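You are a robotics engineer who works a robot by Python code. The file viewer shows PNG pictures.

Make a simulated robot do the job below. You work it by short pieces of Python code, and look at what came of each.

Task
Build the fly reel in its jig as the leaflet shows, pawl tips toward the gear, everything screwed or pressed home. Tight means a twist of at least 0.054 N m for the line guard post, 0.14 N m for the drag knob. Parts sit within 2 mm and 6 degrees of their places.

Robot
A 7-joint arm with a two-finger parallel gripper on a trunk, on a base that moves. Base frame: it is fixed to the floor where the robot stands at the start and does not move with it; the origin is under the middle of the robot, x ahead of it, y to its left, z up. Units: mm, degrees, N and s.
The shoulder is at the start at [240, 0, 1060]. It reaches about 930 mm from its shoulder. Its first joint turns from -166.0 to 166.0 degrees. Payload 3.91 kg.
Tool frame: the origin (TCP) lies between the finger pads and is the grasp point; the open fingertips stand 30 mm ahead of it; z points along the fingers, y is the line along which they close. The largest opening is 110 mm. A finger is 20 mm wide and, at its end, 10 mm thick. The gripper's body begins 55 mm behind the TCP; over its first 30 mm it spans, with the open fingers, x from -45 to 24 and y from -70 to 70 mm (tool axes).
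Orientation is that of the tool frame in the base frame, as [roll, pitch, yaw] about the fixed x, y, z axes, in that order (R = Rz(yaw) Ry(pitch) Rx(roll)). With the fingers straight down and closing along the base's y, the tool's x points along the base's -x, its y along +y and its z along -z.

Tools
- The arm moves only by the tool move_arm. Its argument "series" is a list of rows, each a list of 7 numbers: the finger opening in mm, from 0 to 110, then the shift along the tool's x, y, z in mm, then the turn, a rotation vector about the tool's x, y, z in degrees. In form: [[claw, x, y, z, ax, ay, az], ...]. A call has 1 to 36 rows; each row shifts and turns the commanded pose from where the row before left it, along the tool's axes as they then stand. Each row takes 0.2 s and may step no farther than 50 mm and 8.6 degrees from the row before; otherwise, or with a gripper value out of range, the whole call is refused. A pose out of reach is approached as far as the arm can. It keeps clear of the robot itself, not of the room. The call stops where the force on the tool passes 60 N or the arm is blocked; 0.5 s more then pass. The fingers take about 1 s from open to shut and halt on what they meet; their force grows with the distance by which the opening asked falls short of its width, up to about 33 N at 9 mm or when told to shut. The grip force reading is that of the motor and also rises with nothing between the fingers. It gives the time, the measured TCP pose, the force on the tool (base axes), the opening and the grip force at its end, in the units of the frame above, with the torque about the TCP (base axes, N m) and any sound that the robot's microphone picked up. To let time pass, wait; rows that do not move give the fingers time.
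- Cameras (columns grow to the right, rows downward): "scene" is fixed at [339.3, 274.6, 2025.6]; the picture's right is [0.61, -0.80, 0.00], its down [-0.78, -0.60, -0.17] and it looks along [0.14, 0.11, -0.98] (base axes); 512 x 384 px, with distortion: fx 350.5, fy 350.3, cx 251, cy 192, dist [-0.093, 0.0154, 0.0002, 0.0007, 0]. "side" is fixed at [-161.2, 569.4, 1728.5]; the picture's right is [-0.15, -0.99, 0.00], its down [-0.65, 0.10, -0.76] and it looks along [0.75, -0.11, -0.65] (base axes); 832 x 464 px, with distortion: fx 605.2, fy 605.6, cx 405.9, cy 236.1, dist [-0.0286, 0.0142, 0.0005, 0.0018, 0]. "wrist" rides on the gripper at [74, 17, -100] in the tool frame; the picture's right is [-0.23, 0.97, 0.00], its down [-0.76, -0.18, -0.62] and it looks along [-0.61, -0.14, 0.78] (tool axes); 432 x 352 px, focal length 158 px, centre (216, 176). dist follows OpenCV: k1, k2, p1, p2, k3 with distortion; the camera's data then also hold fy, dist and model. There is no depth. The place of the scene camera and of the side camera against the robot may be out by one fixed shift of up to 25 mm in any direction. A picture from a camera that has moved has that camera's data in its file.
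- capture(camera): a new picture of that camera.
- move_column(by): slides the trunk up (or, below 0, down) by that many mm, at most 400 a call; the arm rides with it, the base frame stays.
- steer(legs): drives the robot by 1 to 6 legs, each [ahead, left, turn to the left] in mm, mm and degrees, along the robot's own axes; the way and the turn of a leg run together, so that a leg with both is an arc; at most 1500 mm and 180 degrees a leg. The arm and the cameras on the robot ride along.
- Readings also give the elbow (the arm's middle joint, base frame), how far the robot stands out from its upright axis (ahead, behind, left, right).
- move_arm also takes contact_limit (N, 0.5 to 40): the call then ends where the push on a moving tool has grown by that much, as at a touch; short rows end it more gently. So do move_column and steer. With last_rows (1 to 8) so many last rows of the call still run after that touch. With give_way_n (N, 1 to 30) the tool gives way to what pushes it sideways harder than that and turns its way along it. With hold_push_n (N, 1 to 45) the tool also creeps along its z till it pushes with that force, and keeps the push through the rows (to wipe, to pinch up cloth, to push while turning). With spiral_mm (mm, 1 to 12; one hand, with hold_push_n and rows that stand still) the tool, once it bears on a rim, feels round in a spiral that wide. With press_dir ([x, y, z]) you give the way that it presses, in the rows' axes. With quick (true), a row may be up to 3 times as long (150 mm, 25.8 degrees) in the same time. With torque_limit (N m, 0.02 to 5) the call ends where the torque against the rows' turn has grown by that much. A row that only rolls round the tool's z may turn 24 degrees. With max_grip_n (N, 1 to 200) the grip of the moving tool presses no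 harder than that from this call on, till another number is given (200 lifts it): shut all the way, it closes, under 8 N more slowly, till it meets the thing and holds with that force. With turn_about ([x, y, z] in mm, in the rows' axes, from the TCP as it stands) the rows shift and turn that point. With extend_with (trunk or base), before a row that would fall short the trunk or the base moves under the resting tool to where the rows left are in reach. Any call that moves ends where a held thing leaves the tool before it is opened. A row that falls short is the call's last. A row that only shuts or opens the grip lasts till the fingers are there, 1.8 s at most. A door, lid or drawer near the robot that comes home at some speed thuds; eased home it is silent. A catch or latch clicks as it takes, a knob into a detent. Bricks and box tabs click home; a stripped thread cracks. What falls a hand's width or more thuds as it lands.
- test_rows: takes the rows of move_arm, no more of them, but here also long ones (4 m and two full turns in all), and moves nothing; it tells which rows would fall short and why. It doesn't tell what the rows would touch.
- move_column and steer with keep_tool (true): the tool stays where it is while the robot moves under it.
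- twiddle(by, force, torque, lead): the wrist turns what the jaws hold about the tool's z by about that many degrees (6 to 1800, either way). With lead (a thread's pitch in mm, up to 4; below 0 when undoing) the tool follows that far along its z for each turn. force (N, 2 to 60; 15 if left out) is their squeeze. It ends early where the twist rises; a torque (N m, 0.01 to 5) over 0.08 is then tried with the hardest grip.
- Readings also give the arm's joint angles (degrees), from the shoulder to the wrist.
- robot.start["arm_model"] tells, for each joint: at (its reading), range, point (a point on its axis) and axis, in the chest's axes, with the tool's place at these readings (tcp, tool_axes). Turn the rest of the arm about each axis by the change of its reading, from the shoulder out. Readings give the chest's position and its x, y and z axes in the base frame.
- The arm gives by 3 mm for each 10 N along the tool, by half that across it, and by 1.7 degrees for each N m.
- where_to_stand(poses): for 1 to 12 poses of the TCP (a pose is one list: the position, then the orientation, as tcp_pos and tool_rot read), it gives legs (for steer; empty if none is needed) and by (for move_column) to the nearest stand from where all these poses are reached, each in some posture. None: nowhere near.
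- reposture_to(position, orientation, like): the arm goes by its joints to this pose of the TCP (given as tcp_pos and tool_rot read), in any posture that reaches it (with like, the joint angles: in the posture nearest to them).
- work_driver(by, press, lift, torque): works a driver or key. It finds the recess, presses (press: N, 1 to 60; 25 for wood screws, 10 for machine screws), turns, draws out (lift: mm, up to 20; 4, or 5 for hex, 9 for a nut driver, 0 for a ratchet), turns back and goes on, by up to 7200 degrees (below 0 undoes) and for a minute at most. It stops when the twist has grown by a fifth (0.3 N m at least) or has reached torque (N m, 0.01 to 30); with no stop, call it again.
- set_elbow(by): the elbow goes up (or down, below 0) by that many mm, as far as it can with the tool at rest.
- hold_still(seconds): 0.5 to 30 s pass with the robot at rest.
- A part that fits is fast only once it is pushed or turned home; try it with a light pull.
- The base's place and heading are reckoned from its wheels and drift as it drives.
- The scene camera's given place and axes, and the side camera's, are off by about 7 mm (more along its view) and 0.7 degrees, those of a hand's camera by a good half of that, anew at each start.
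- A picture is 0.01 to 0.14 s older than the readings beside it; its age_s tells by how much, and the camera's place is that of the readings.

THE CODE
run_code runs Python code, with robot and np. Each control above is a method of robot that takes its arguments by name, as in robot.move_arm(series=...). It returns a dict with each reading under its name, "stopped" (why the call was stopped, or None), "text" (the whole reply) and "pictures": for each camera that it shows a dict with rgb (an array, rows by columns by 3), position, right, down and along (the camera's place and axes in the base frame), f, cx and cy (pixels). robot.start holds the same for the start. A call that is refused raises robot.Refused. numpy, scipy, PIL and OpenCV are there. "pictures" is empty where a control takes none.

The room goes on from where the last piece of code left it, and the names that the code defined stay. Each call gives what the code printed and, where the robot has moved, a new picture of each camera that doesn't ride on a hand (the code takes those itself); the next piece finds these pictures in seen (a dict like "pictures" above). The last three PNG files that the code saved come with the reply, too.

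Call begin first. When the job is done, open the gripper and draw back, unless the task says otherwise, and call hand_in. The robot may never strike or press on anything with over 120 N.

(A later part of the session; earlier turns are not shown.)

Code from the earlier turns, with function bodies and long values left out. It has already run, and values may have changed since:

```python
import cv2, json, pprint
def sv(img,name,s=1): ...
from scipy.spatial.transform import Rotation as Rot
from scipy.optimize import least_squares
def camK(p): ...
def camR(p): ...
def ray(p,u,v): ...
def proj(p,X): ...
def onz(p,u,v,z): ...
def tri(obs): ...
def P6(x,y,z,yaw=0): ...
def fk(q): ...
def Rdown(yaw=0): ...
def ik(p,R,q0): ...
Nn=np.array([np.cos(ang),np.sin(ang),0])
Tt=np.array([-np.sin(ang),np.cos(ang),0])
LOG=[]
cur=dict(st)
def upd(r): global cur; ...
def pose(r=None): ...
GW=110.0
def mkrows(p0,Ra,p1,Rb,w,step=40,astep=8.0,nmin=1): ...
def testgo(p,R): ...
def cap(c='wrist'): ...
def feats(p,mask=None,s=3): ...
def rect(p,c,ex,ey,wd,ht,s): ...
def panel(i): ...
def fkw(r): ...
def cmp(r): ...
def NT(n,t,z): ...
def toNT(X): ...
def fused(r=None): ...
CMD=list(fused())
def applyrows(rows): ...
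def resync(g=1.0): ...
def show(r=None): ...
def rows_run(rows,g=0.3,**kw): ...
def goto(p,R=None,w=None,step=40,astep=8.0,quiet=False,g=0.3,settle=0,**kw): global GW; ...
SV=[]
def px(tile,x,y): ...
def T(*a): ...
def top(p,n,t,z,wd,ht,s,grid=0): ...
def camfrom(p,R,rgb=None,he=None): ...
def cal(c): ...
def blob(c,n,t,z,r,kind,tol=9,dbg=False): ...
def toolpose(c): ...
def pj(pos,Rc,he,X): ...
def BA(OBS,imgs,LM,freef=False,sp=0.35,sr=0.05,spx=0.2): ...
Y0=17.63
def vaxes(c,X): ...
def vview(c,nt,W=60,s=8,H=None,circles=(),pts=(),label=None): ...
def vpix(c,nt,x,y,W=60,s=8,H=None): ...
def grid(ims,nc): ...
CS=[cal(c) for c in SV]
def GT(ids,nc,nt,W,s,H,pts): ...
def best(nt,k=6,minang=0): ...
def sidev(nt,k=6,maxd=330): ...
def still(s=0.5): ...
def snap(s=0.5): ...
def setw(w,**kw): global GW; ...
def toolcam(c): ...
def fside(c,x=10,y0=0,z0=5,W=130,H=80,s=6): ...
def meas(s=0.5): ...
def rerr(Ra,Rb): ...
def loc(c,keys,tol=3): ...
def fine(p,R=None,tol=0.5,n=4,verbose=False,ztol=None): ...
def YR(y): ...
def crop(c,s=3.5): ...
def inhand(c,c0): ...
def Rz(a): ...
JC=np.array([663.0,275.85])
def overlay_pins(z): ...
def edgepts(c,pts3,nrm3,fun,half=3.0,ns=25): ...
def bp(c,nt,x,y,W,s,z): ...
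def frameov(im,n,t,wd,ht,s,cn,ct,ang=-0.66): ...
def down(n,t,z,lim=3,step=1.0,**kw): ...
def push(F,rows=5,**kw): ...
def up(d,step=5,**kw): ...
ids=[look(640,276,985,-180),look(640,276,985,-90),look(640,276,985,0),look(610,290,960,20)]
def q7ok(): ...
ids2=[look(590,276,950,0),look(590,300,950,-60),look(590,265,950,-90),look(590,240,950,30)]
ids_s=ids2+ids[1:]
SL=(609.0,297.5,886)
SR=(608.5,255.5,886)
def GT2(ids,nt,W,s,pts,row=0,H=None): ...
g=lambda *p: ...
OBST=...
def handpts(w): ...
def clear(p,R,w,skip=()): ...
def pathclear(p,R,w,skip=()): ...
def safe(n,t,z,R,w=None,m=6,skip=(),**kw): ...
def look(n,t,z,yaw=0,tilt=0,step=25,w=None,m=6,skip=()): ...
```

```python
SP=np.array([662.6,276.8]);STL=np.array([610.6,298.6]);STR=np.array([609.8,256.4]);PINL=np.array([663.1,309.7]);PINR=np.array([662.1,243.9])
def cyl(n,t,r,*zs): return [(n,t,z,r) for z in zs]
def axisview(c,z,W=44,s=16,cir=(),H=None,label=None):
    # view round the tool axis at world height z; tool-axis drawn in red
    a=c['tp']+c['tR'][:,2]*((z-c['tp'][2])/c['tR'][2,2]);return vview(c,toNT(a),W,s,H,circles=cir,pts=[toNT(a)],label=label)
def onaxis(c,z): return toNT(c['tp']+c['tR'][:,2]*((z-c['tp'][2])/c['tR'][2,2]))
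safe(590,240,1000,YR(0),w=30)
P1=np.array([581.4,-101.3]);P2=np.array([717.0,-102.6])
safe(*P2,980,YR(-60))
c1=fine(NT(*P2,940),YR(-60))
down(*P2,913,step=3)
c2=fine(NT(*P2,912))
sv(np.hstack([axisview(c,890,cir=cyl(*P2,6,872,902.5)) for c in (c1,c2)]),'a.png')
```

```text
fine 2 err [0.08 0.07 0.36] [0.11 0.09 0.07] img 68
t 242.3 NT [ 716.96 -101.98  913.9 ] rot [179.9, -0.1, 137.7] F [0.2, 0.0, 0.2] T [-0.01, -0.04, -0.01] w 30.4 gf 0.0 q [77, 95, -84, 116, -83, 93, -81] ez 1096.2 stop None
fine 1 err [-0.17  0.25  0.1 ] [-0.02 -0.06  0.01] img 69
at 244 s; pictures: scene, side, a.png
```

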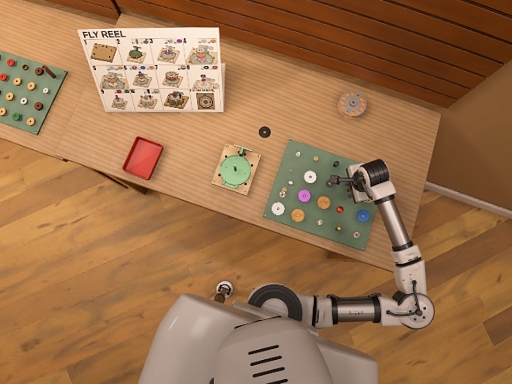

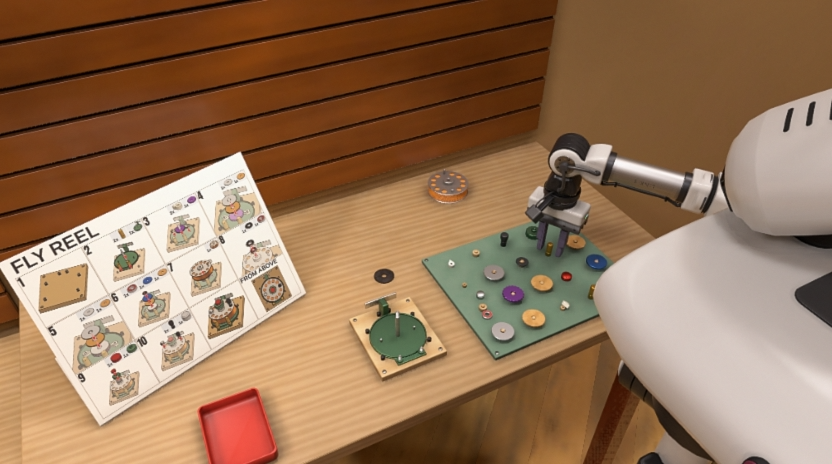

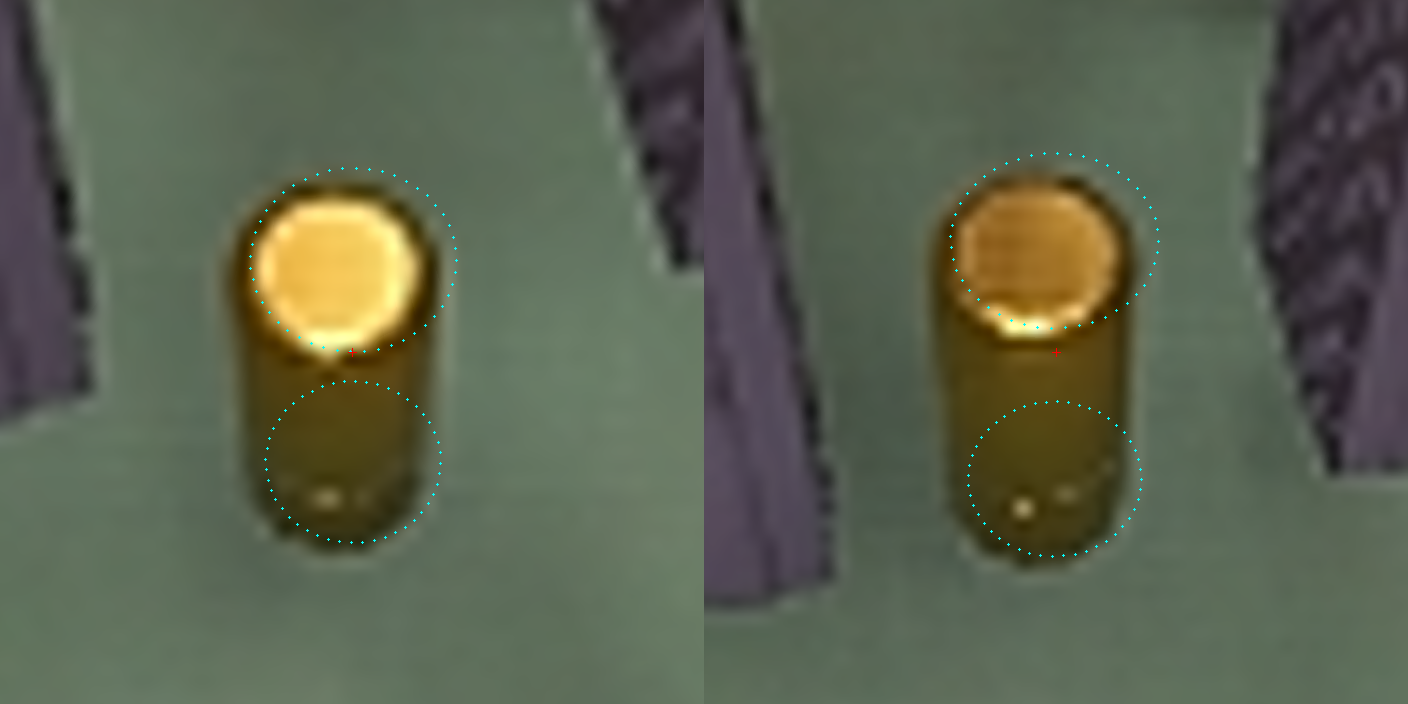

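```python
def fingermask(c,w=None,grow=2):
    w=c['state']['gripper_width'] if w is None else w
    tc=toolcam(c);m=np.zeros((352,432),np.uint8)
    for sg in(-1,1):
        for z0,z1,th in((0,30,10),(-55,0,14.5)):
            P=np.array([(x,sg*(w/2+y),z) for x in(-10,10) for y in(0,th) for z in(z0,z1)],float)
            cv2.fillConvexPoly(m,cv2.convexHull(np.round(proj(tc,P)).astype(np.int32)),1)
    cv2.fillPoly(m,[np.array([[85,217],[352,179],[432,230],[432,352],[0,352],[0,320]])],1)
    return cv2.dilate(m,np.ones((2*grow+1,2*grow+1),np.uint8))
def green(col): return (col[...,1]-np.maximum(col[...,0],col[...,2]))/(col.sum(-1)+20)
ANG=np.linspace(0,2*np.pi,90,endpoint=False)
def support(c,n,t,prof,dirs,dr=0):
    P=np.concatenate([NT(n,t,z)+(r+dr)*(np.cos(ANG)[:,None]*Nn+np.sin(ANG)[:,None]*Tt) for z,r in prof]);uv=proj(c,P)
    d=uv@dirs.T;i=d.argmax(0);return d.max(0),uv[i]
def fitrev(cs,n,t,prof,fun=green,free_z=False,half=3.5,dbg=False,wts=None):
    if isinstance(cs,dict): cs=[cs]
    a=np.linspace(0,2*np.pi,48,endpoint=False);dirs=np.c_[np.cos(a),np.sin(a)];x=np.array([n,t,0.,0.])
    for it in range(4):
        data=[]
        pr=[(z+x[3],r) for z,r in prof]
        for c in cs:
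            fm=fingermask(c);img=c['rgb'].astype('f4')
            h,uv=support(c,x[0],x[1],pr,dirs,x[2]);s=np.linspace(-half,half,29);ok=[];val=[]
            for k in range(len(a)):
                q=(uv[k]+s[:,None]*dirs[k]).astype('f4');qi=np.round(q).astype(int)
                if qi.min()<1 or qi[:,0].max()>430 or qi[:,1].max()>350 or fm[qi[:,1],qi[:,0]].any(): continue
                v=fun(cv2.remap(img,q[None,:,0],q[None,:,1],cv2.INTER_LINEAR)[0]);o=v[-5:].mean();
                if fun is green and o<0.025: continue
                thr=0.45*o if fun is green else (o+v[:5].mean())/2
                v=(v-thr)*np.sign(o-thr);neg=np.where(v<0)[0]
                if len(neg)==0 or neg[-1]==len(s)-1: continue
                j=neg[-1];e=s[j]+(s[1]-s[0])*(-v[j])/(v[j+1]-v[j]);ok.append(k);val.append(h[k]+e)
            data.append((c,ok,np.array(val)))
        def f(y):
            pr=[(z+y[3],r) for z,r in prof]
            return np.concatenate([support(c,y[0],y[1],pr,dirs[ok],y[2])[0]-val for c,ok,val in data if ok]+[[y[2]*0.3,y[3]*(0.02 if free_z else 100)]])
        s_=least_squares(f,x,loss='soft_l1',f_scale=0.2,diff_step=None,x_scale=1);x=s_.x
    print('fit',x,'n',[len(d[1]) for d in data],'rms',np.sqrt(np.mean(s_.fun[:-2]**2)).round(2));return x
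PP=[(872.3,6),(901.3,6),(902.5,4.8)]
for c in (c1,c2): fitrev(c,*P2,PP)
x=fitrev([c1,c2],*P2,PP,free_z=True)
print(onaxis(c2,885))
for k in (27,5,26,4,16,25,28,17): print(k,end=' ');fitrev(CS[k],*P2,PP)
fitrev([CS[k] for k in (27,5,26,4,16,25,28,17)],*P2,PP,free_z=True)
print([ (r['time_s'],r['robot x, y, heading']) for r in LOG[::12]])
```

```text
fit [ 718.23 -102.39    0.59    0.  ] n [48] rms 0.27
fit [ 718.25 -102.11    0.5     0.  ] n [48] rms 0.26
fit [ 718.46 -102.87    0.64   -1.24] n [48, 48] rms 0.29
[ 716.83 -102.3   885.  ]
27 fit [ 717.14 -104.48    0.21    0.  ] n [48] rms 0.49
5 fit [ 717.49 -104.81    0.29    0.  ] n [46] rms 0.44
26 fit [ 718.57 -105.01    0.68    0.  ] n [48] rms 0.34
4 fit [ 717.45 -104.42    0.35    0.  ] n [48] rms 0.31
16 fit [ 718.07 -102.41    0.12   -0.  ] n [48] rms 0.3
25 fit [ 718.39 -102.61    0.15   -0.  ] n [48] rms 0.35
28 fit [ 717.84 -102.03    0.39   -0.  ] n [48] rms 0.45
17 fit [ 716.85 -103.64    0.45   -0.  ] n [48] rms 0.3
fit [ 717.55 -102.54    0.2     2.15] n [48, 47, 48, 48, 48, 48, 48, 48] rms 0.55
[(4.7, [-57.1, 386.8, 17.8]), (21.8, [-57.1, 387.0, 17.8]), (33.8, [46.4, 62.6, 17.9]), (44.6, [46.4, 62.7, 17.9]), (66.6, [46.4, 62.7, 17.9]), (92.1, [46.4, 62.6, 17.9]), (114.4, [46.4, 62.7, 17.9]), (125.2, [46.4, 62.7, 17.9]), (132.1, [46.4, 62.7, 17.9]), (138.3, [46.4, 62.7, 17.9]), (143.8, [46.4, 62.7, 17.9]), (149.7, [46.4, 62.7, 17.9]), (158.1, [46.4, 62.7, 17.9]), (169.5, [46.4, 62.7, 17.9]), (184.1, [46.4, 62.7, 17.9]), (189.8, [46.4, 62.7, 17.9]), (199.5, [46.4, 62.7, 17.9]), (218.0, [46.4, 62.7, 17.9]), (237.6, [46.4, 62.7, 17.9])]
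at 244 s; pictures: none, as the robot has not moved
```

```python
P2=np.array([717.9,-101.7])
c2=fine(NT(*P2,912),tol=0.4)
setw(17);setw(0,max_grip_n=15);still(0.5);show()
c3=snap()
up(20,step=4);up(30,step=10);c4=snap();show()
a=onaxis(c3,887)
sv(np.hstack([axisview(c,890,s=11,cir=cyl(a[0],a[1],6,872,901.5)) for c in (c2,c3,inhand(c4,c3))]),'a.png')
```

```text
fine 2 err [-0.33 -0.16  0.39] [-0.01 -0.02 -0.02] img 70
t 248.4 NT [ 717.35 -101.16  912.35] rot [179.9, -0.1, 137.7] F [-0.1, 0.9, -0.7] T [-0.01, -0.01, 0.01] w 11.4 gf 15.2 q [77, 95, -85, 116, -83, 93, -81] ez 1097.8 stop None
t 251.7 NT [ 717.4  -101.61  962.59] rot [179.9, -0.1, 137.7] F [0.0, 1.1, 0.2] T [0.01, -0.02, -0.01] w 11.4 gf 15.0 q [77, 98, -80, 114, -78, 96, -82] ez 1121.9 stop None
at 252 s; pictures: scene, side, a.png
```

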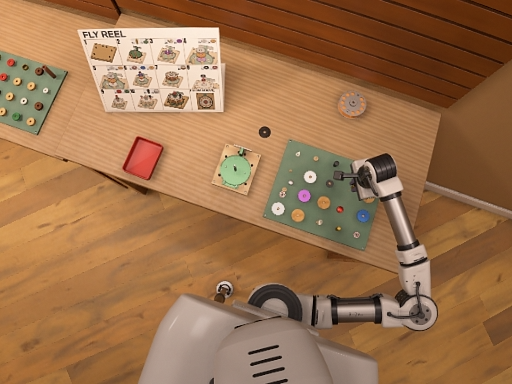

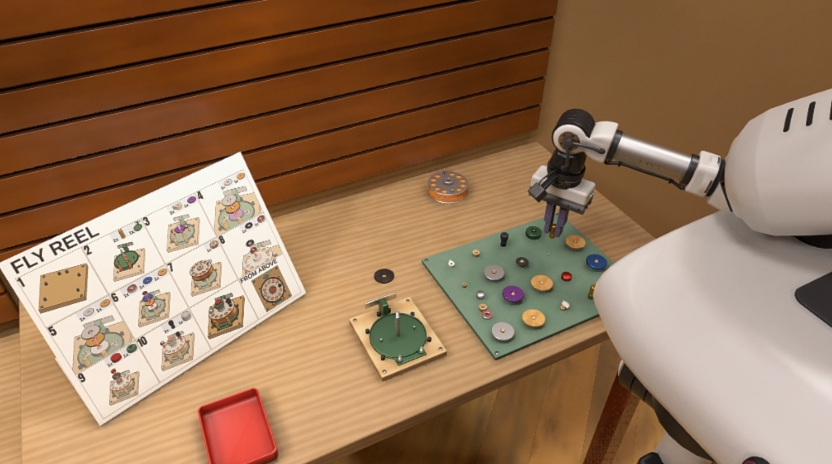

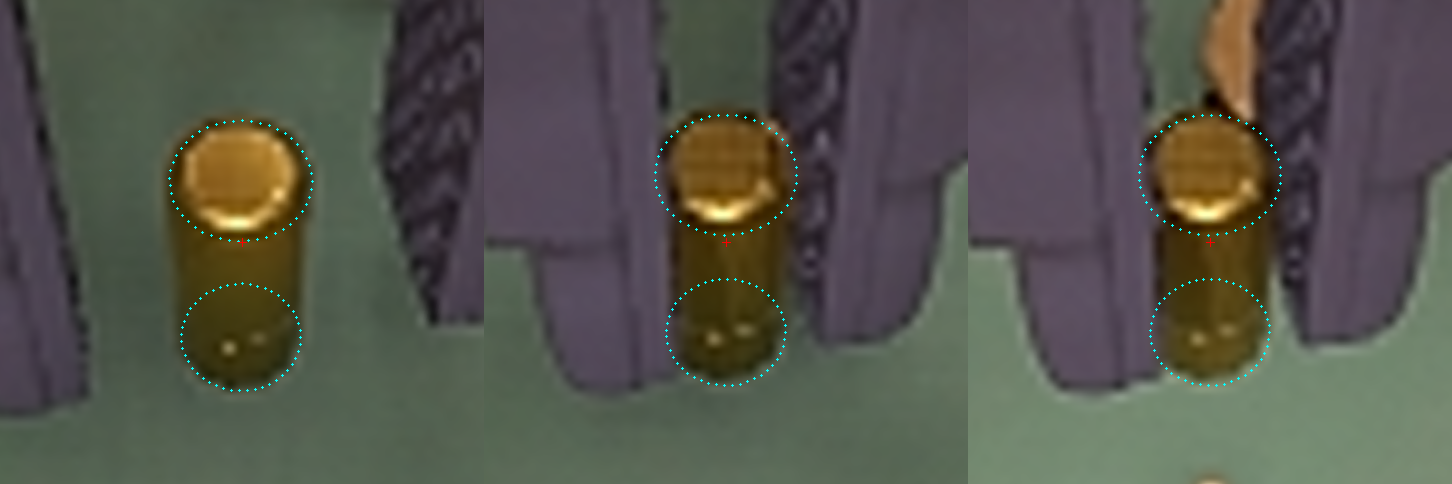

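```python
safe(*P2,1000,YR(-60),skip=('post2',));OBST.pop('post2')
safe(600,200,1000,YR(20))
safe(*STL,1000,YR(60))
offP=np.array([-0.6,0,0])
Rs_=YR(60)
c5=fine(NT(*STL,958)-Rs_@offP,Rs_,tol=0.4);show()
cirS=lambda s:[(s[0],s[1],893,2.0),(s[0],s[1],883,6)]
sv(vview(c5,(*STL,895),44,18,circles=cirS(STL)),'a.png')
```

```text
fine 4 err [-0.42 -0.68 -0.29] [-0.19 -0.07 -0.12] img 73
t 263.2 NT [609.82 297.33 957.78] rot [-179.9, -0.1, -102.4] F [0.3, -0.2, -1.0] T [0.01, -0.03, -0.01] w 11.4 gf 15.4 q [22, 98, -78, 122, -77, 96, -138] ez 1119.4 stop None
at 263 s; pictures: scene, side, a.png
```

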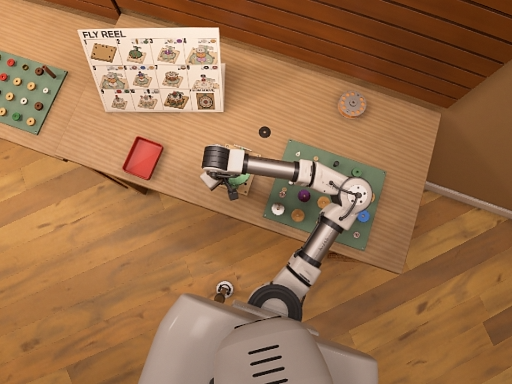

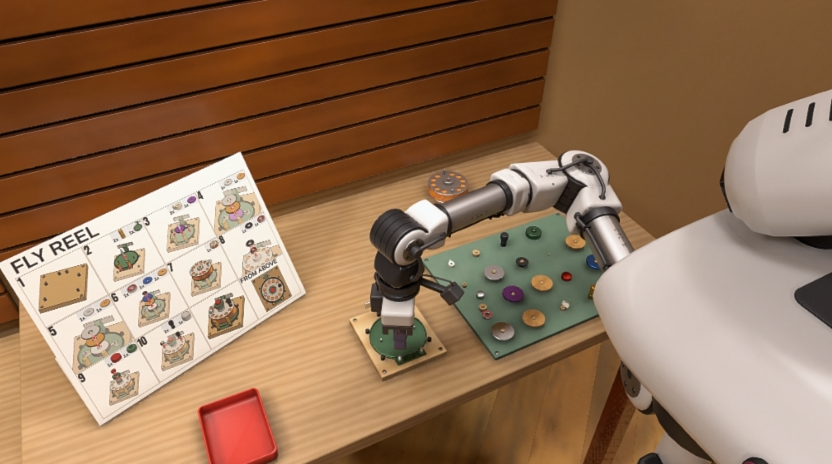

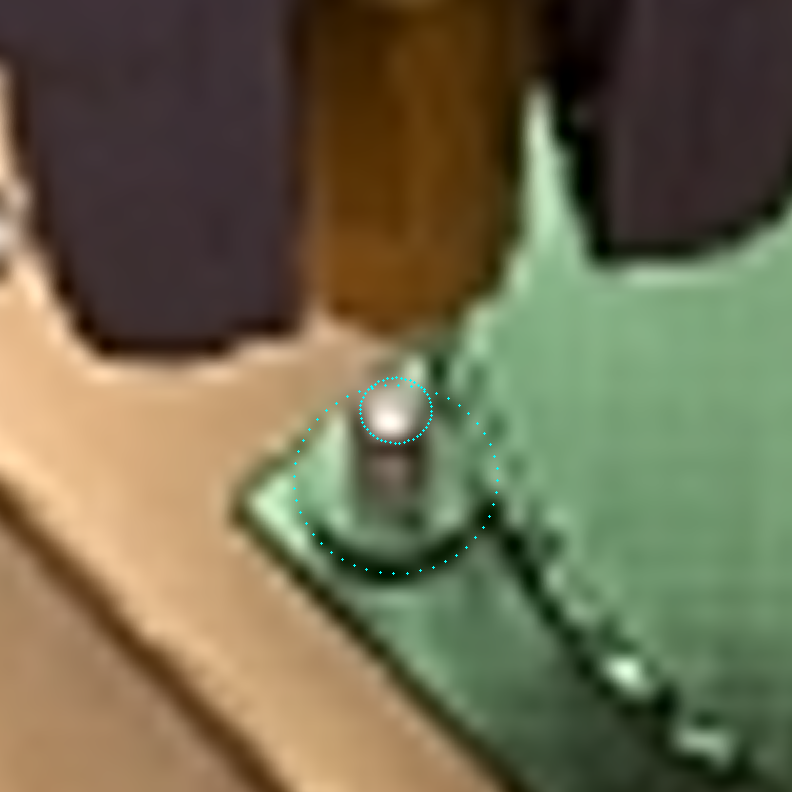

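```python
tg=toNT(NT(*STL,0)-Rs_@offP)[:2]+[-0.2,0.1]
c6=fine(NT(*tg,937),Rs_,tol=0.4)
r=down(*tg,922,lim=2.5,step=0.7);still(0.5);show()
```

```text
fine 4 err [0.8  0.2  0.36] [-0.1   0.09  0.05] img 74
t 272.9 NT [610.86 297.73 926.92] rot [-180.0, -0.2, -102.3] F [0.0, -0.2, -0.2] T [0.01, -0.04, -0.02] w 11.4 gf 15.3 q [22, 96, -82, 123, -81, 94, -138] ez 1098.4 stop stopped in row 18: the force on the tool changed by as much as was asked; the commanded pose now lies on the row's line, as far along as the tool got
t 273.4 NT [610.72 297.79 926.71] rot [-180.0, -0.2, -102.3] F [-0.6, -0.3, 0.8] T [-0.02, -0.01, 0.01] w 11.4 gf 15.3 q [22, 95, -82, 123, -81, 94, -138] ez 1098.4 stop None
at 273 s; pictures: scene, side
```

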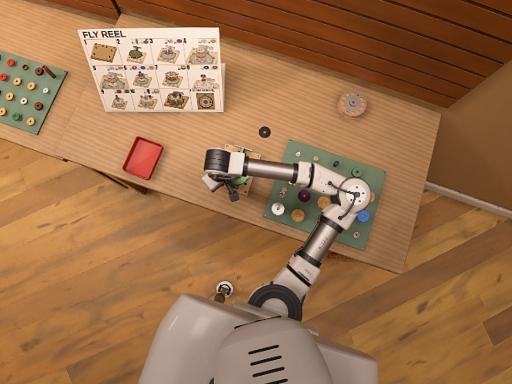

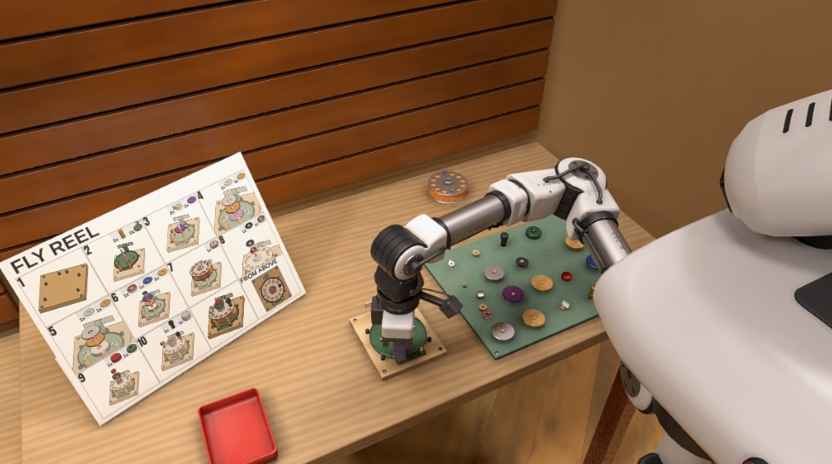

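```python
def turn(deg,F=4,per=12,about=None,**kw):
    n=int(np.ceil(abs(deg)/per));rows=[[GW,0,0,0,0,0,deg/n]]*n
    if about is not None: kw['turn_about']=[float(x) for x in about]
    if F: kw['hold_push_n']=F
    r=upd(robot.move_arm(series=rows,**kw));resync(1.0);show(r);return r
push(4,rows=3,max_grip_n=25)
for i in range(4):
    r=turn(70,about=offP,torque_limit=0.12)
    if r['stopped']: break
c7=snap();sv(axisview(c7,892,s=14),'a.png')
```

```text
t 274.1 NT [611.02 297.77 927.  ] rot [-180.0, -0.1, -102.3] F [0.3, -0.7, 4.9] T [-0.02, 0.0, 0.03] w 11.2 gf 32.7 q [22, 95, -82, 123, -81, 94, -138] ez 1098.4 stop None
t 275.8 NT [610.58 298.43 926.82] rot [-180.0, 0.1, -172.4] F [0.5, 0.1, 3.0] T [-0.01, 0.02, 0.02] w 11.2 gf 33.8 q [23, 101, -84, 123, -78, 89, -69] ez 1130.0 stop None
t 277.4 NT [611.06 298.64 926.58] rot [179.9, -0.2, 117.5] F [0.7, 0.3, 5.6] T [-0.01, -0.01, 0.01] w 11.2 gf 33.2 q [24, 107, -88, 123, -74, 82, -1] ez 1170.3 stop None
t 279.1 NT [611.92 298.68 926.79] rot [-180.0, -0.1, 47.5] F [0.3, 1.5, 3.0] T [0.02, 0.02, 0.01] w 11.2 gf 33.2 q [24, 115, -92, 123, -69, 75, 67] ez 1213.6 stop None
t 280.7 NT [611.72 297.98 926.11] rot [179.9, -0.1, -22.5] F [0.4, -0.7, 5.5] T [-0.03, 0.02, 0.02] w 11.2 gf 33.1 q [22, 125, -98, 123, -63, 66, 133] ez 1263.3 stop None
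at 281 s; pictures: scene, side, a.png
```

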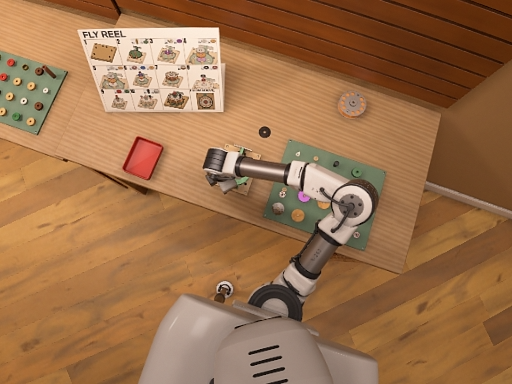

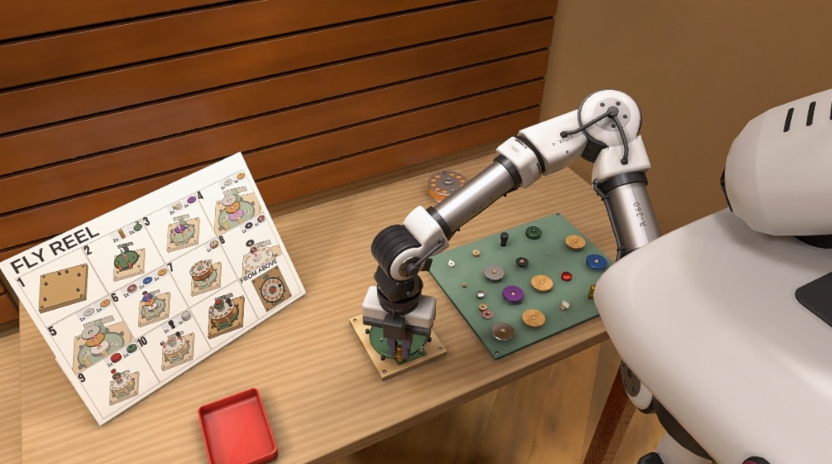

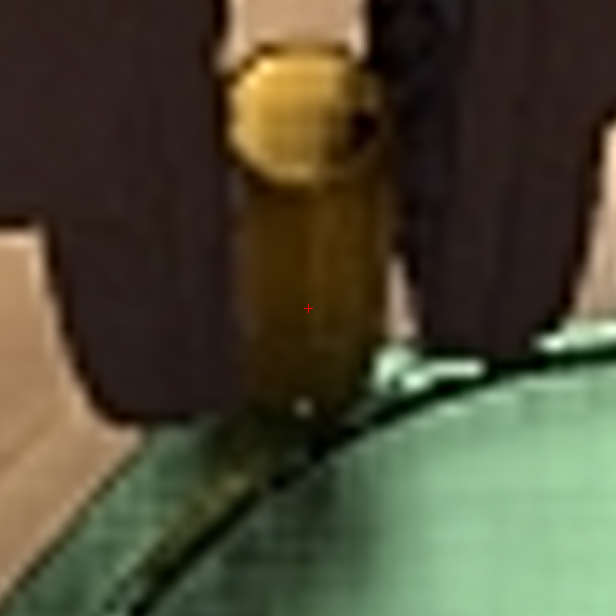

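```python
def rel(dz,n=1,**kw):
    r=upd(robot.move_arm(series=[[GW,0,0,-dz/n,0,0,0]]*n+[[GW,0,0,0,0,0,0]]*3,**kw));resync(1.0);show(r);print('   mean F',r.get('mean force'));return r
rel(1.3);rel(1.2);rel(-1.2)
```

```text
t 282.1 NT [612.08 297.87 926.07] rot [180.0, -0.1, -22.3] F [0.0, -0.9, 0.5] T [-0.04, 0.0, -0.04] w 11.2 gf 33.0 q [23, 122, -96, 123, -65, 68, 134] ez 1251.2 stop None
   mean F [-0.2, -0.3, 0.41]
t 283.1 NT [611.6  299.05 926.58] rot [180.0, 0.0, -22.2] F [-0.5, 0.6, -1.2] T [0.03, 0.05, 0.01] w 11.2 gf 32.9 q [23, 121, -95, 123, -66, 70, 134] ez 1239.9 stop None
   mean F [-0.22, -0.1, -0.27]
t 284.0 NT [610.93 298.84 926.85] rot [180.0, -0.1, -22.2] F [-0.2, 0.4, 1.4] T [-0.02, 0.0, -0.03] w 11.2 gf 33.1 q [23, 119, -94, 123, -68, 72, 135] ez 1233.2 stop None
   mean F [0.62, -0.01, 1.04]
at 284 s; pictures: scene, side
```

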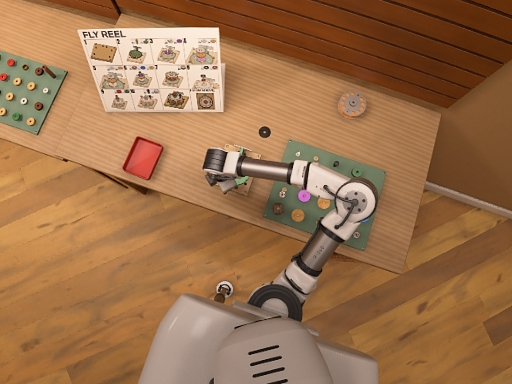

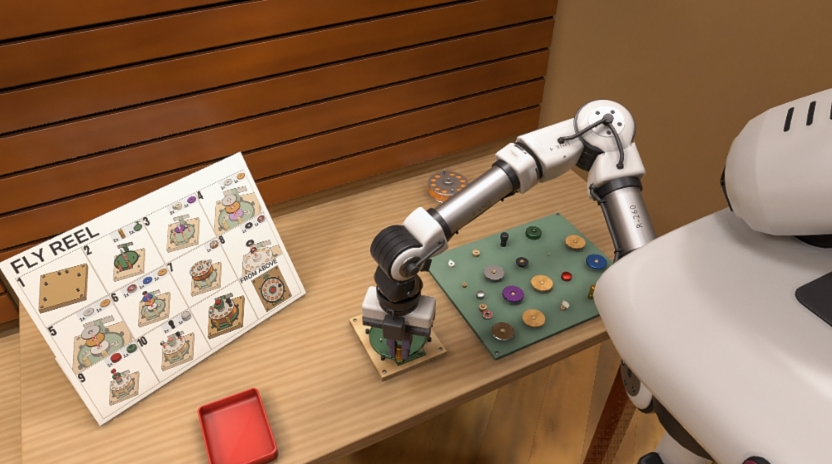

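```python
setw(22);resync(1)
goto(NT(*STL,927),YR(-60),astep=8,quiet=True,g=1)
c8=fine(NT(*STL,926.5),YR(-60),tol=0.4);show()
def postview(c,s,zt): return vview(c,(*s,903),44,16,circles=cyl(*s,6,zt-1,zt-30.5)+[(s[0],s[1],zt,4.8)])
sv(postview(c8,STL,916.5),'a.png')
```

```text
fine 3 err [-0.1  -0.19 -0.17] [-0.41 -0.07  0.19] img 76
t 293.6 NT [610.69 298.74 926.13] rot [-179.7, 0.3, 137.8] F [-0.1, 0.4, 0.0] T [-0.02, 0.03, 0.02] w 22.1 gf 0.1 q [23, 99, -83, 123, -79, 91, -19] ez 1118.7 stop None
at 294 s; pictures: scene, side, a.png
```

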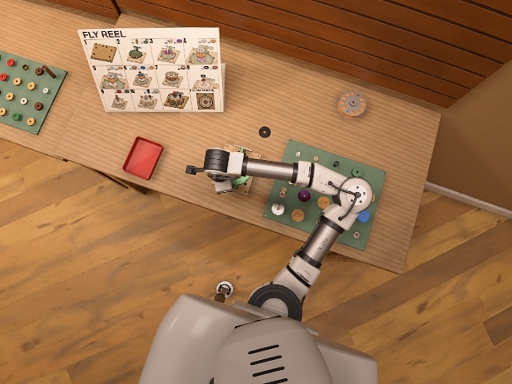

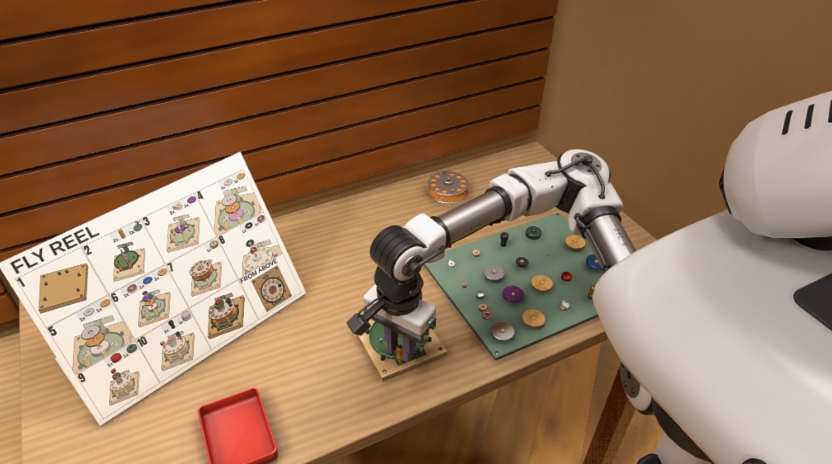

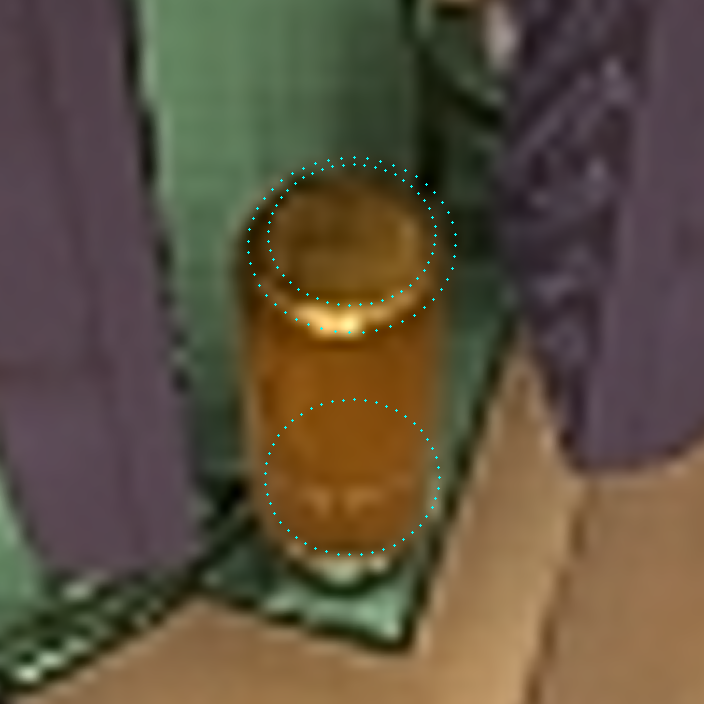

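```python
c8=fine(NT(STL[0]+0.3,STL[1]+0.6,926),YR(-60),tol=0.45)
r=upd(robot.twiddle(by=1440,force=15,torque=0.08,lead=0.8));print(r['text']);resync(1);GW=cur['gripper_width']
```

```text
fine 4 err [-0.09  0.08  0.27] [-0.12 -0.5   0.26] img 77
time_s: 352.0
tcp_pos: [484.9, 475.7, 923.4]
tool_rot: [179.5, 0.4, 55.5]
contact_force: [-0.9, -0.5, 0.5]
mean force: [0.08, -0.26, 0.12]
torque: [0.0, 0.01, -0.02]
gripper_width: 20.1
finger_force: 0.0
joint angles: [22.9, 113.8, -91.5, 123.1, -70.5, 76.6, 59.8]
elbow: [605.8, 141.0, 1203.2]
trunk travel left (down, up): [-575.0, 108.0]
robot x, y, heading: [46.4, 62.7, 17.9]
stands out: [639.0, 340.0, 340.0, 340.0]
chest position: [177.5, 110.4, 1060.1]
chest axes: [[0.9521, 0.3058, 0.0], [-0.3058, 0.9521, 0.0], [0.0, 0.0, 1.0]]
fingers rolled: 791.0
strokes: 7
stopped: the twist at the wrist rose to the torque asked for
at 352 s; pictures: scene, side
```

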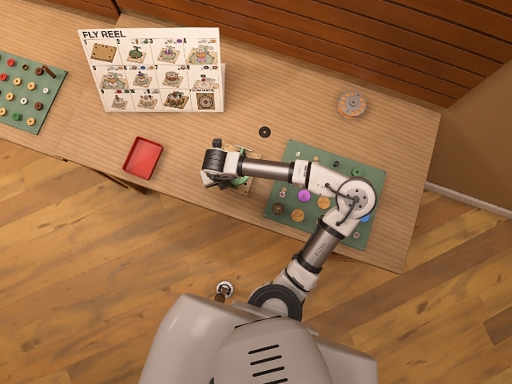

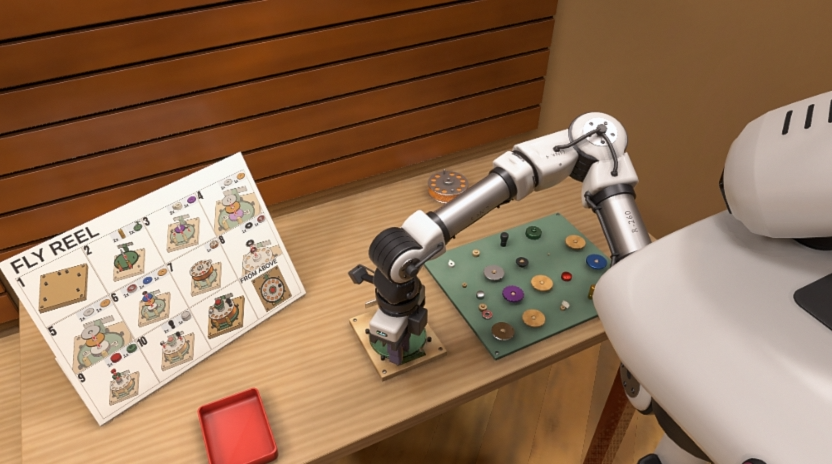

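```python
def FT(n=16):
    T=[];F=[]
    for i in range(n):
        r=robot.hold_still(seconds=0.5) if i==0 else robot.move_arm(series=[[GW,0,0,0,0,0,0]])
        upd(r);T.append(r['torque']);F.append(r['contact_force'])
    return np.mean(F,0),np.mean(T,0),np.std(T,0)
def yawnow(): return (cur['tool_rot'][2]-180-Y0+180)%360-180
GW=20
c9=snap();sv(postview(c9,STL,914.5),'a.png')
F,T,sd=FT();print('open',F,T.round(3),sd.round(3));Tz0=T[2]
setw(0,max_grip_n=30)
F,T,sd=FT();print('shut',F,np.round(T[2],3),cur['finger_force'],yawnow())
for i in range(6):
    upd(robot.move_arm(series=[[0,0,0,0,0,0,0.7]]));F,T,sd=FT(10);print(i,F,'Tz %.3f'%(T[2]-Tz0),round(yawnow(),1))
    if abs(T[2]-Tz0)>0.075: break
```

```text
open [-0.19  0.24  0.06] [0.   0.   0.01] [0.02 0.02 0.02]
shut [ 0.39 -0.26  0.12] -0.014 33.1 -142.23
0 [-0.27  0.62  0.33] Tz 0.078 -142.6
at 367 s; pictures: scene, side, a.png
```

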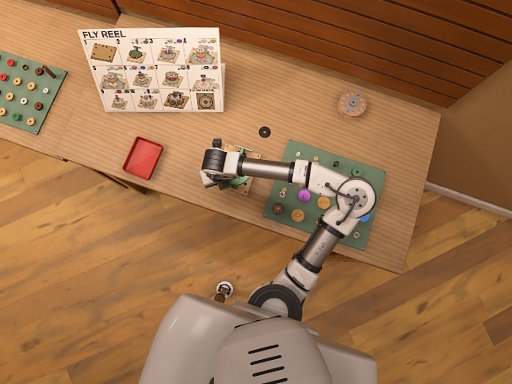

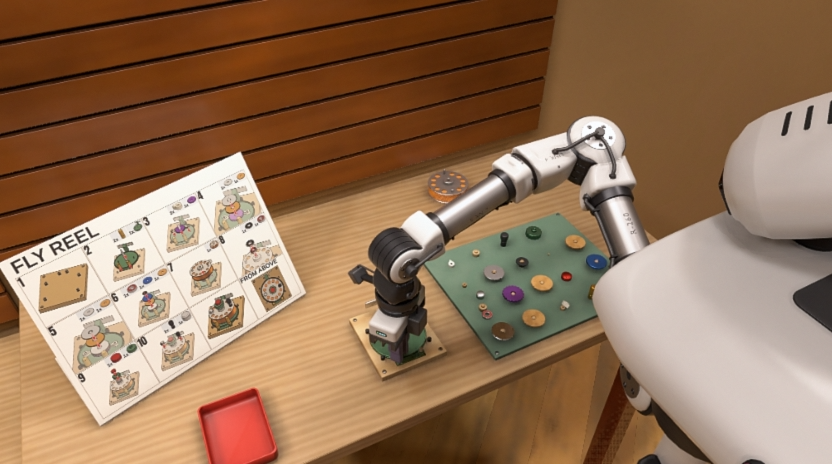

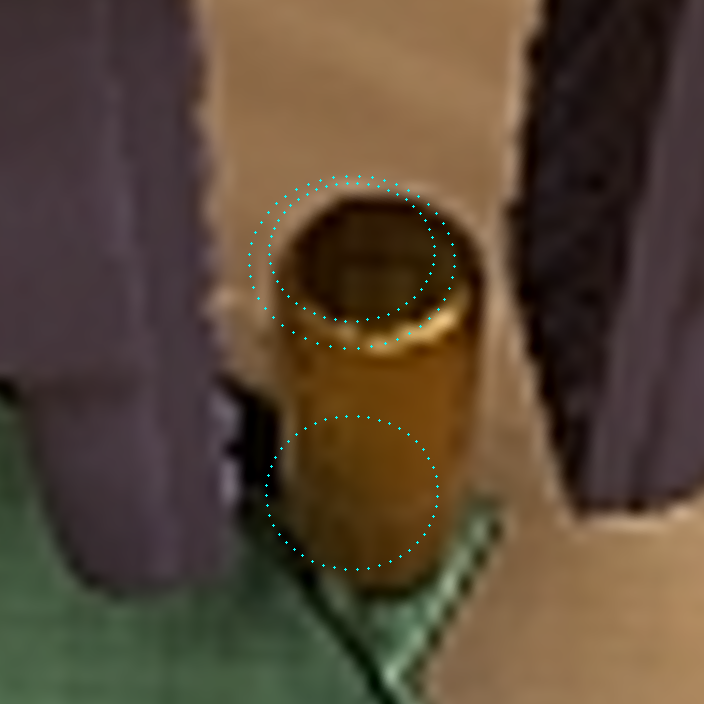

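```python
F,T,sd=FT(16);print('hold Tz %.3f'%(T[2]-Tz0),yawnow())
setw(24);resync(1)
goto(CMD[0]+[0,0,35],step=8,quiet=True,g=1);up(40,step=20)
OBST['postL']=(*STL,7.5,916)
safe(600,200,1000,YR(-90),w=30)
safe(*P1,985,YR(-90));show()
c1=fine(NT(*P1,940),YR(-90))
down(*P1,913,step=3)
c2=fine(NT(*P1,912));show()
sv(np.hstack([vview(c,(*P1,890),44,16,circles=cyl(*P1,6,872,901.5)+[(*P1,902.5,4.8)]) for c in (c1,c2)]),'a.png')
```

```text
hold Tz 0.053 -142.63
t 380.3 NT [ 580.45 -100.54  985.08] rot [-180.0, 0.1, 107.3] F [-0.9, 0.0, -0.2] T [0.01, 0.01, -0.01] w 30.2 gf 0.1 q [97, 100, -70, 135, -69, 97, -48] ez 1135.2 stop None
fine 1 err [-0.3   0.09 -0.52] [-0.23 -0.03 -0.17] img 79
t 385.4 NT [ 581.29 -101.99  913.86] rot [-180.0, 0.2, 107.3] F [0.4, 1.3, -0.1] T [0.01, 0.03, 0.01] w 30.2 gf 0.1 q [97, 95, -81, 138, -80, 92, -48] ez 1101.4 stop None
fine 2 err [-0.05 -0.33 -0.06] [-0.03 -0.   -0.06] img 80
t 387.9 NT [ 581.26 -101.96  911.75] rot [-180.0, 0.2, 107.3] F [-0.4, -0.1, -0.7] T [0.02, -0.01, -0.04] w 30.2 gf 0.1 q [97, 95, -81, 139, -80, 92, -48] ez 1099.2 stop None
at 388 s; pictures: scene, side, a.png
```

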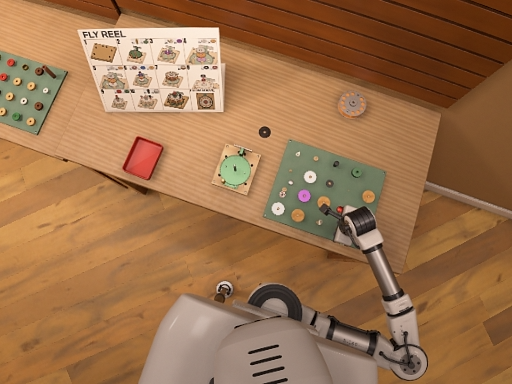

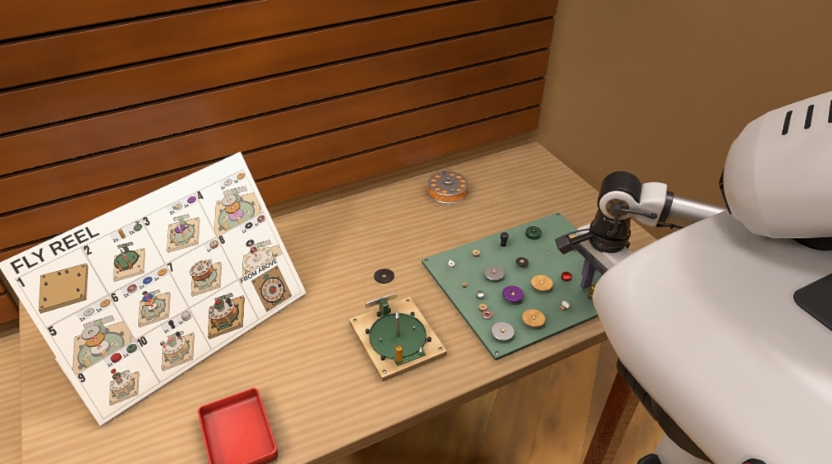

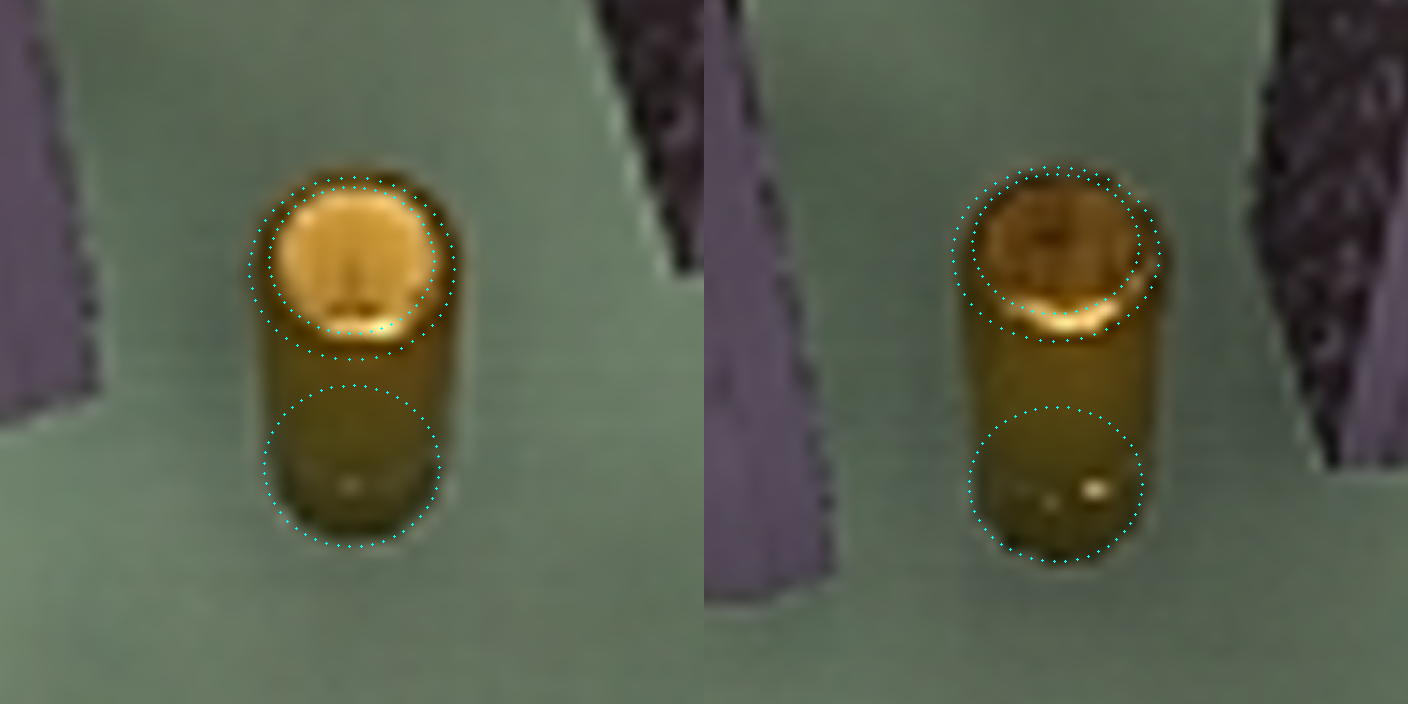

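```python
setw(17);setw(0,max_grip_n=15);c3=snap();show()
up(20,step=4);up(30,step=10);c4=snap()
a=onaxis(c3,887)
ims=[axisview(c,890,s=11,cir=cyl(a[0],a[1],6,872,901.5)) for c in (c3,inhand(c4,c3))]
OBST.pop('post1')
safe(*P1,1000,YR(-90));safe(600,150,1000,YR(0));safe(*STR,1000,YR(60))
STR2=STR+[-0.5,1.5]
c5=fine(NT(*STR2,960),YR(60),tol=0.5);show()
ims.append(vview(c5,(*STR2,895),30,484/30+1e-6,circles=cirS(STR2)))
sv(np.hstack(ims),'a.png')
```

```text
t 390.1 NT [ 581.26 -101.96  911.71] rot [-180.0, 0.2, 107.4] F [0.0, 0.2, -0.3] T [0.01, 0.0, 0.01] w 11.5 gf 14.3 q [97, 95, -81, 139, -80, 92, -48] ez 1099.2 stop None
fine 2 err [ 0.39  0.   -0.39] [ 0.07 -0.04 -0.21] img 83
t 403.7 NT [609.62 257.99 959.71] rot [-180.0, 0.0, -102.6] F [0.1, -0.3, 0.4] T [0.01, 0.0, 0.0] w 11.5 gf 14.5 q [29, 98, -76, 126, -76, 96, -141] ez 1113.1 stop None
at 404 s; pictures: scene, side, a.png
```

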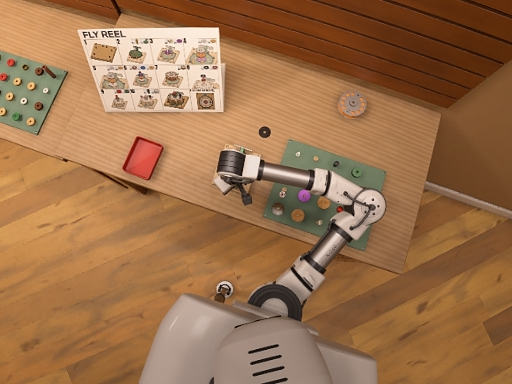

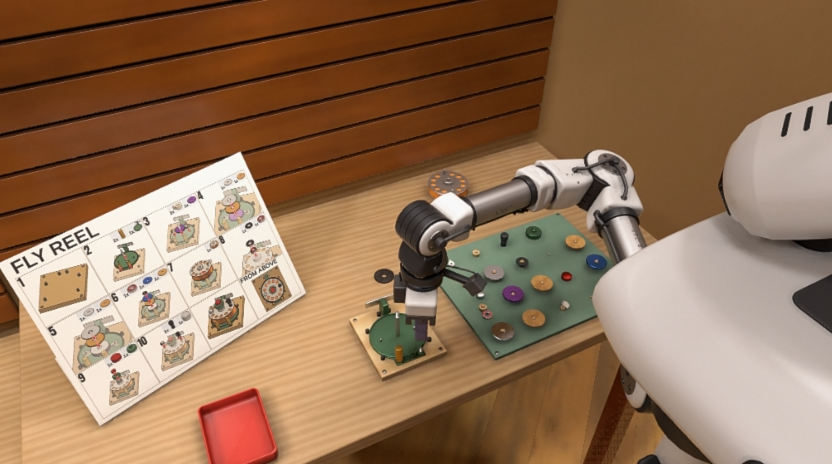

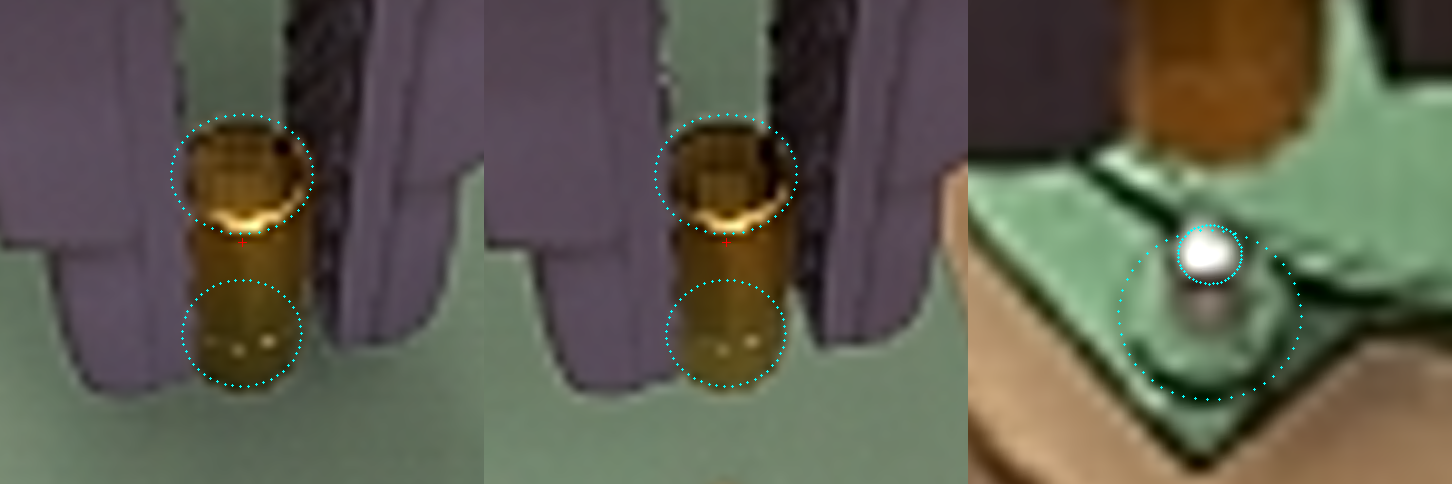

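```python
offP=np.array([0.4,0,0]);STR2=STR2+[-0.2,0.1]
tg=toNT(NT(*STR2,0)-YR(60)@offP)[:2]
c6=fine(NT(*tg,936.5),YR(60),tol=0.45)
r=down(*tg,921,lim=2.5,step=0.7)
if toNT(fused()[0])[2]<929:
    push(4,rows=3,max_grip_n=200)
    for i in range(4):
        r=turn(68,about=offP,torque_limit=0.12)
        if r['stopped']: break
```

```text
fine 4 err [ 0.16 -0.84  0.42] [ 0.11 -0.04 -0.21] img 84
t 412.8 NT [609.15 257.64 926.64] rot [180.0, 0.2, -102.6] F [-0.6, 0.0, 0.6] T [0.03, 0.01, -0.02] w 11.5 gf 14.4 q [30, 96, -80, 128, -80, 94, -140] ez 1096.6 stop stopped in row 16: the force on the tool changed by as much as was asked; the commanded pose now lies on the row's line, as far along as the tool got
t 413.6 NT [609.19 257.58 926.8 ] rot [180.0, 0.2, -102.6] F [0.4, 0.2, 4.4] T [0.0, 0.02, -0.02] w 10.8 gf 33.1 q [30, 96, -80, 128, -80, 94, -140] ez 1096.6 stop None
t 415.3 NT [609.5  257.35 926.74] rot [180.0, 0.1, -170.6] F [0.5, -0.2, 5.4] T [0.0, 0.06, 0.01] w 10.8 gf 32.8 q [30, 101, -83, 128, -77, 89, -73] ez 1131.8 stop None
t 417.0 NT [608.92 256.84 926.59] rot [179.9, 0.0, 121.5] F [-0.4, 0.6, 3.6] T [-0.04, -0.01, 0.01] w 10.8 gf 33.1 q [31, 108, -86, 128, -73, 82, -7] ez 1170.1 stop None
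t 418.8 NT [608.56 257.3  926.74] rot [180.0, 0.0, 53.6] F [-0.6, -0.7, 2.5] T [-0.01, 0.01, 0.01] w 10.8 gf 32.3 q [31, 117, -90, 128, -68, 73, 58] ez 1223.8 stop None
t 420.5 NT [608.76 258.16 926.48] rot [-179.9, -0.1, -14.5] F [-0.1, -0.3, 4.4] T [-0.03, 0.02, -0.01] w 10.8 gf 33.1 q [31, 125, -95, 128, -63, 66, 122] ez 1261.3 stop None
at 420 s; pictures: scene, side
```

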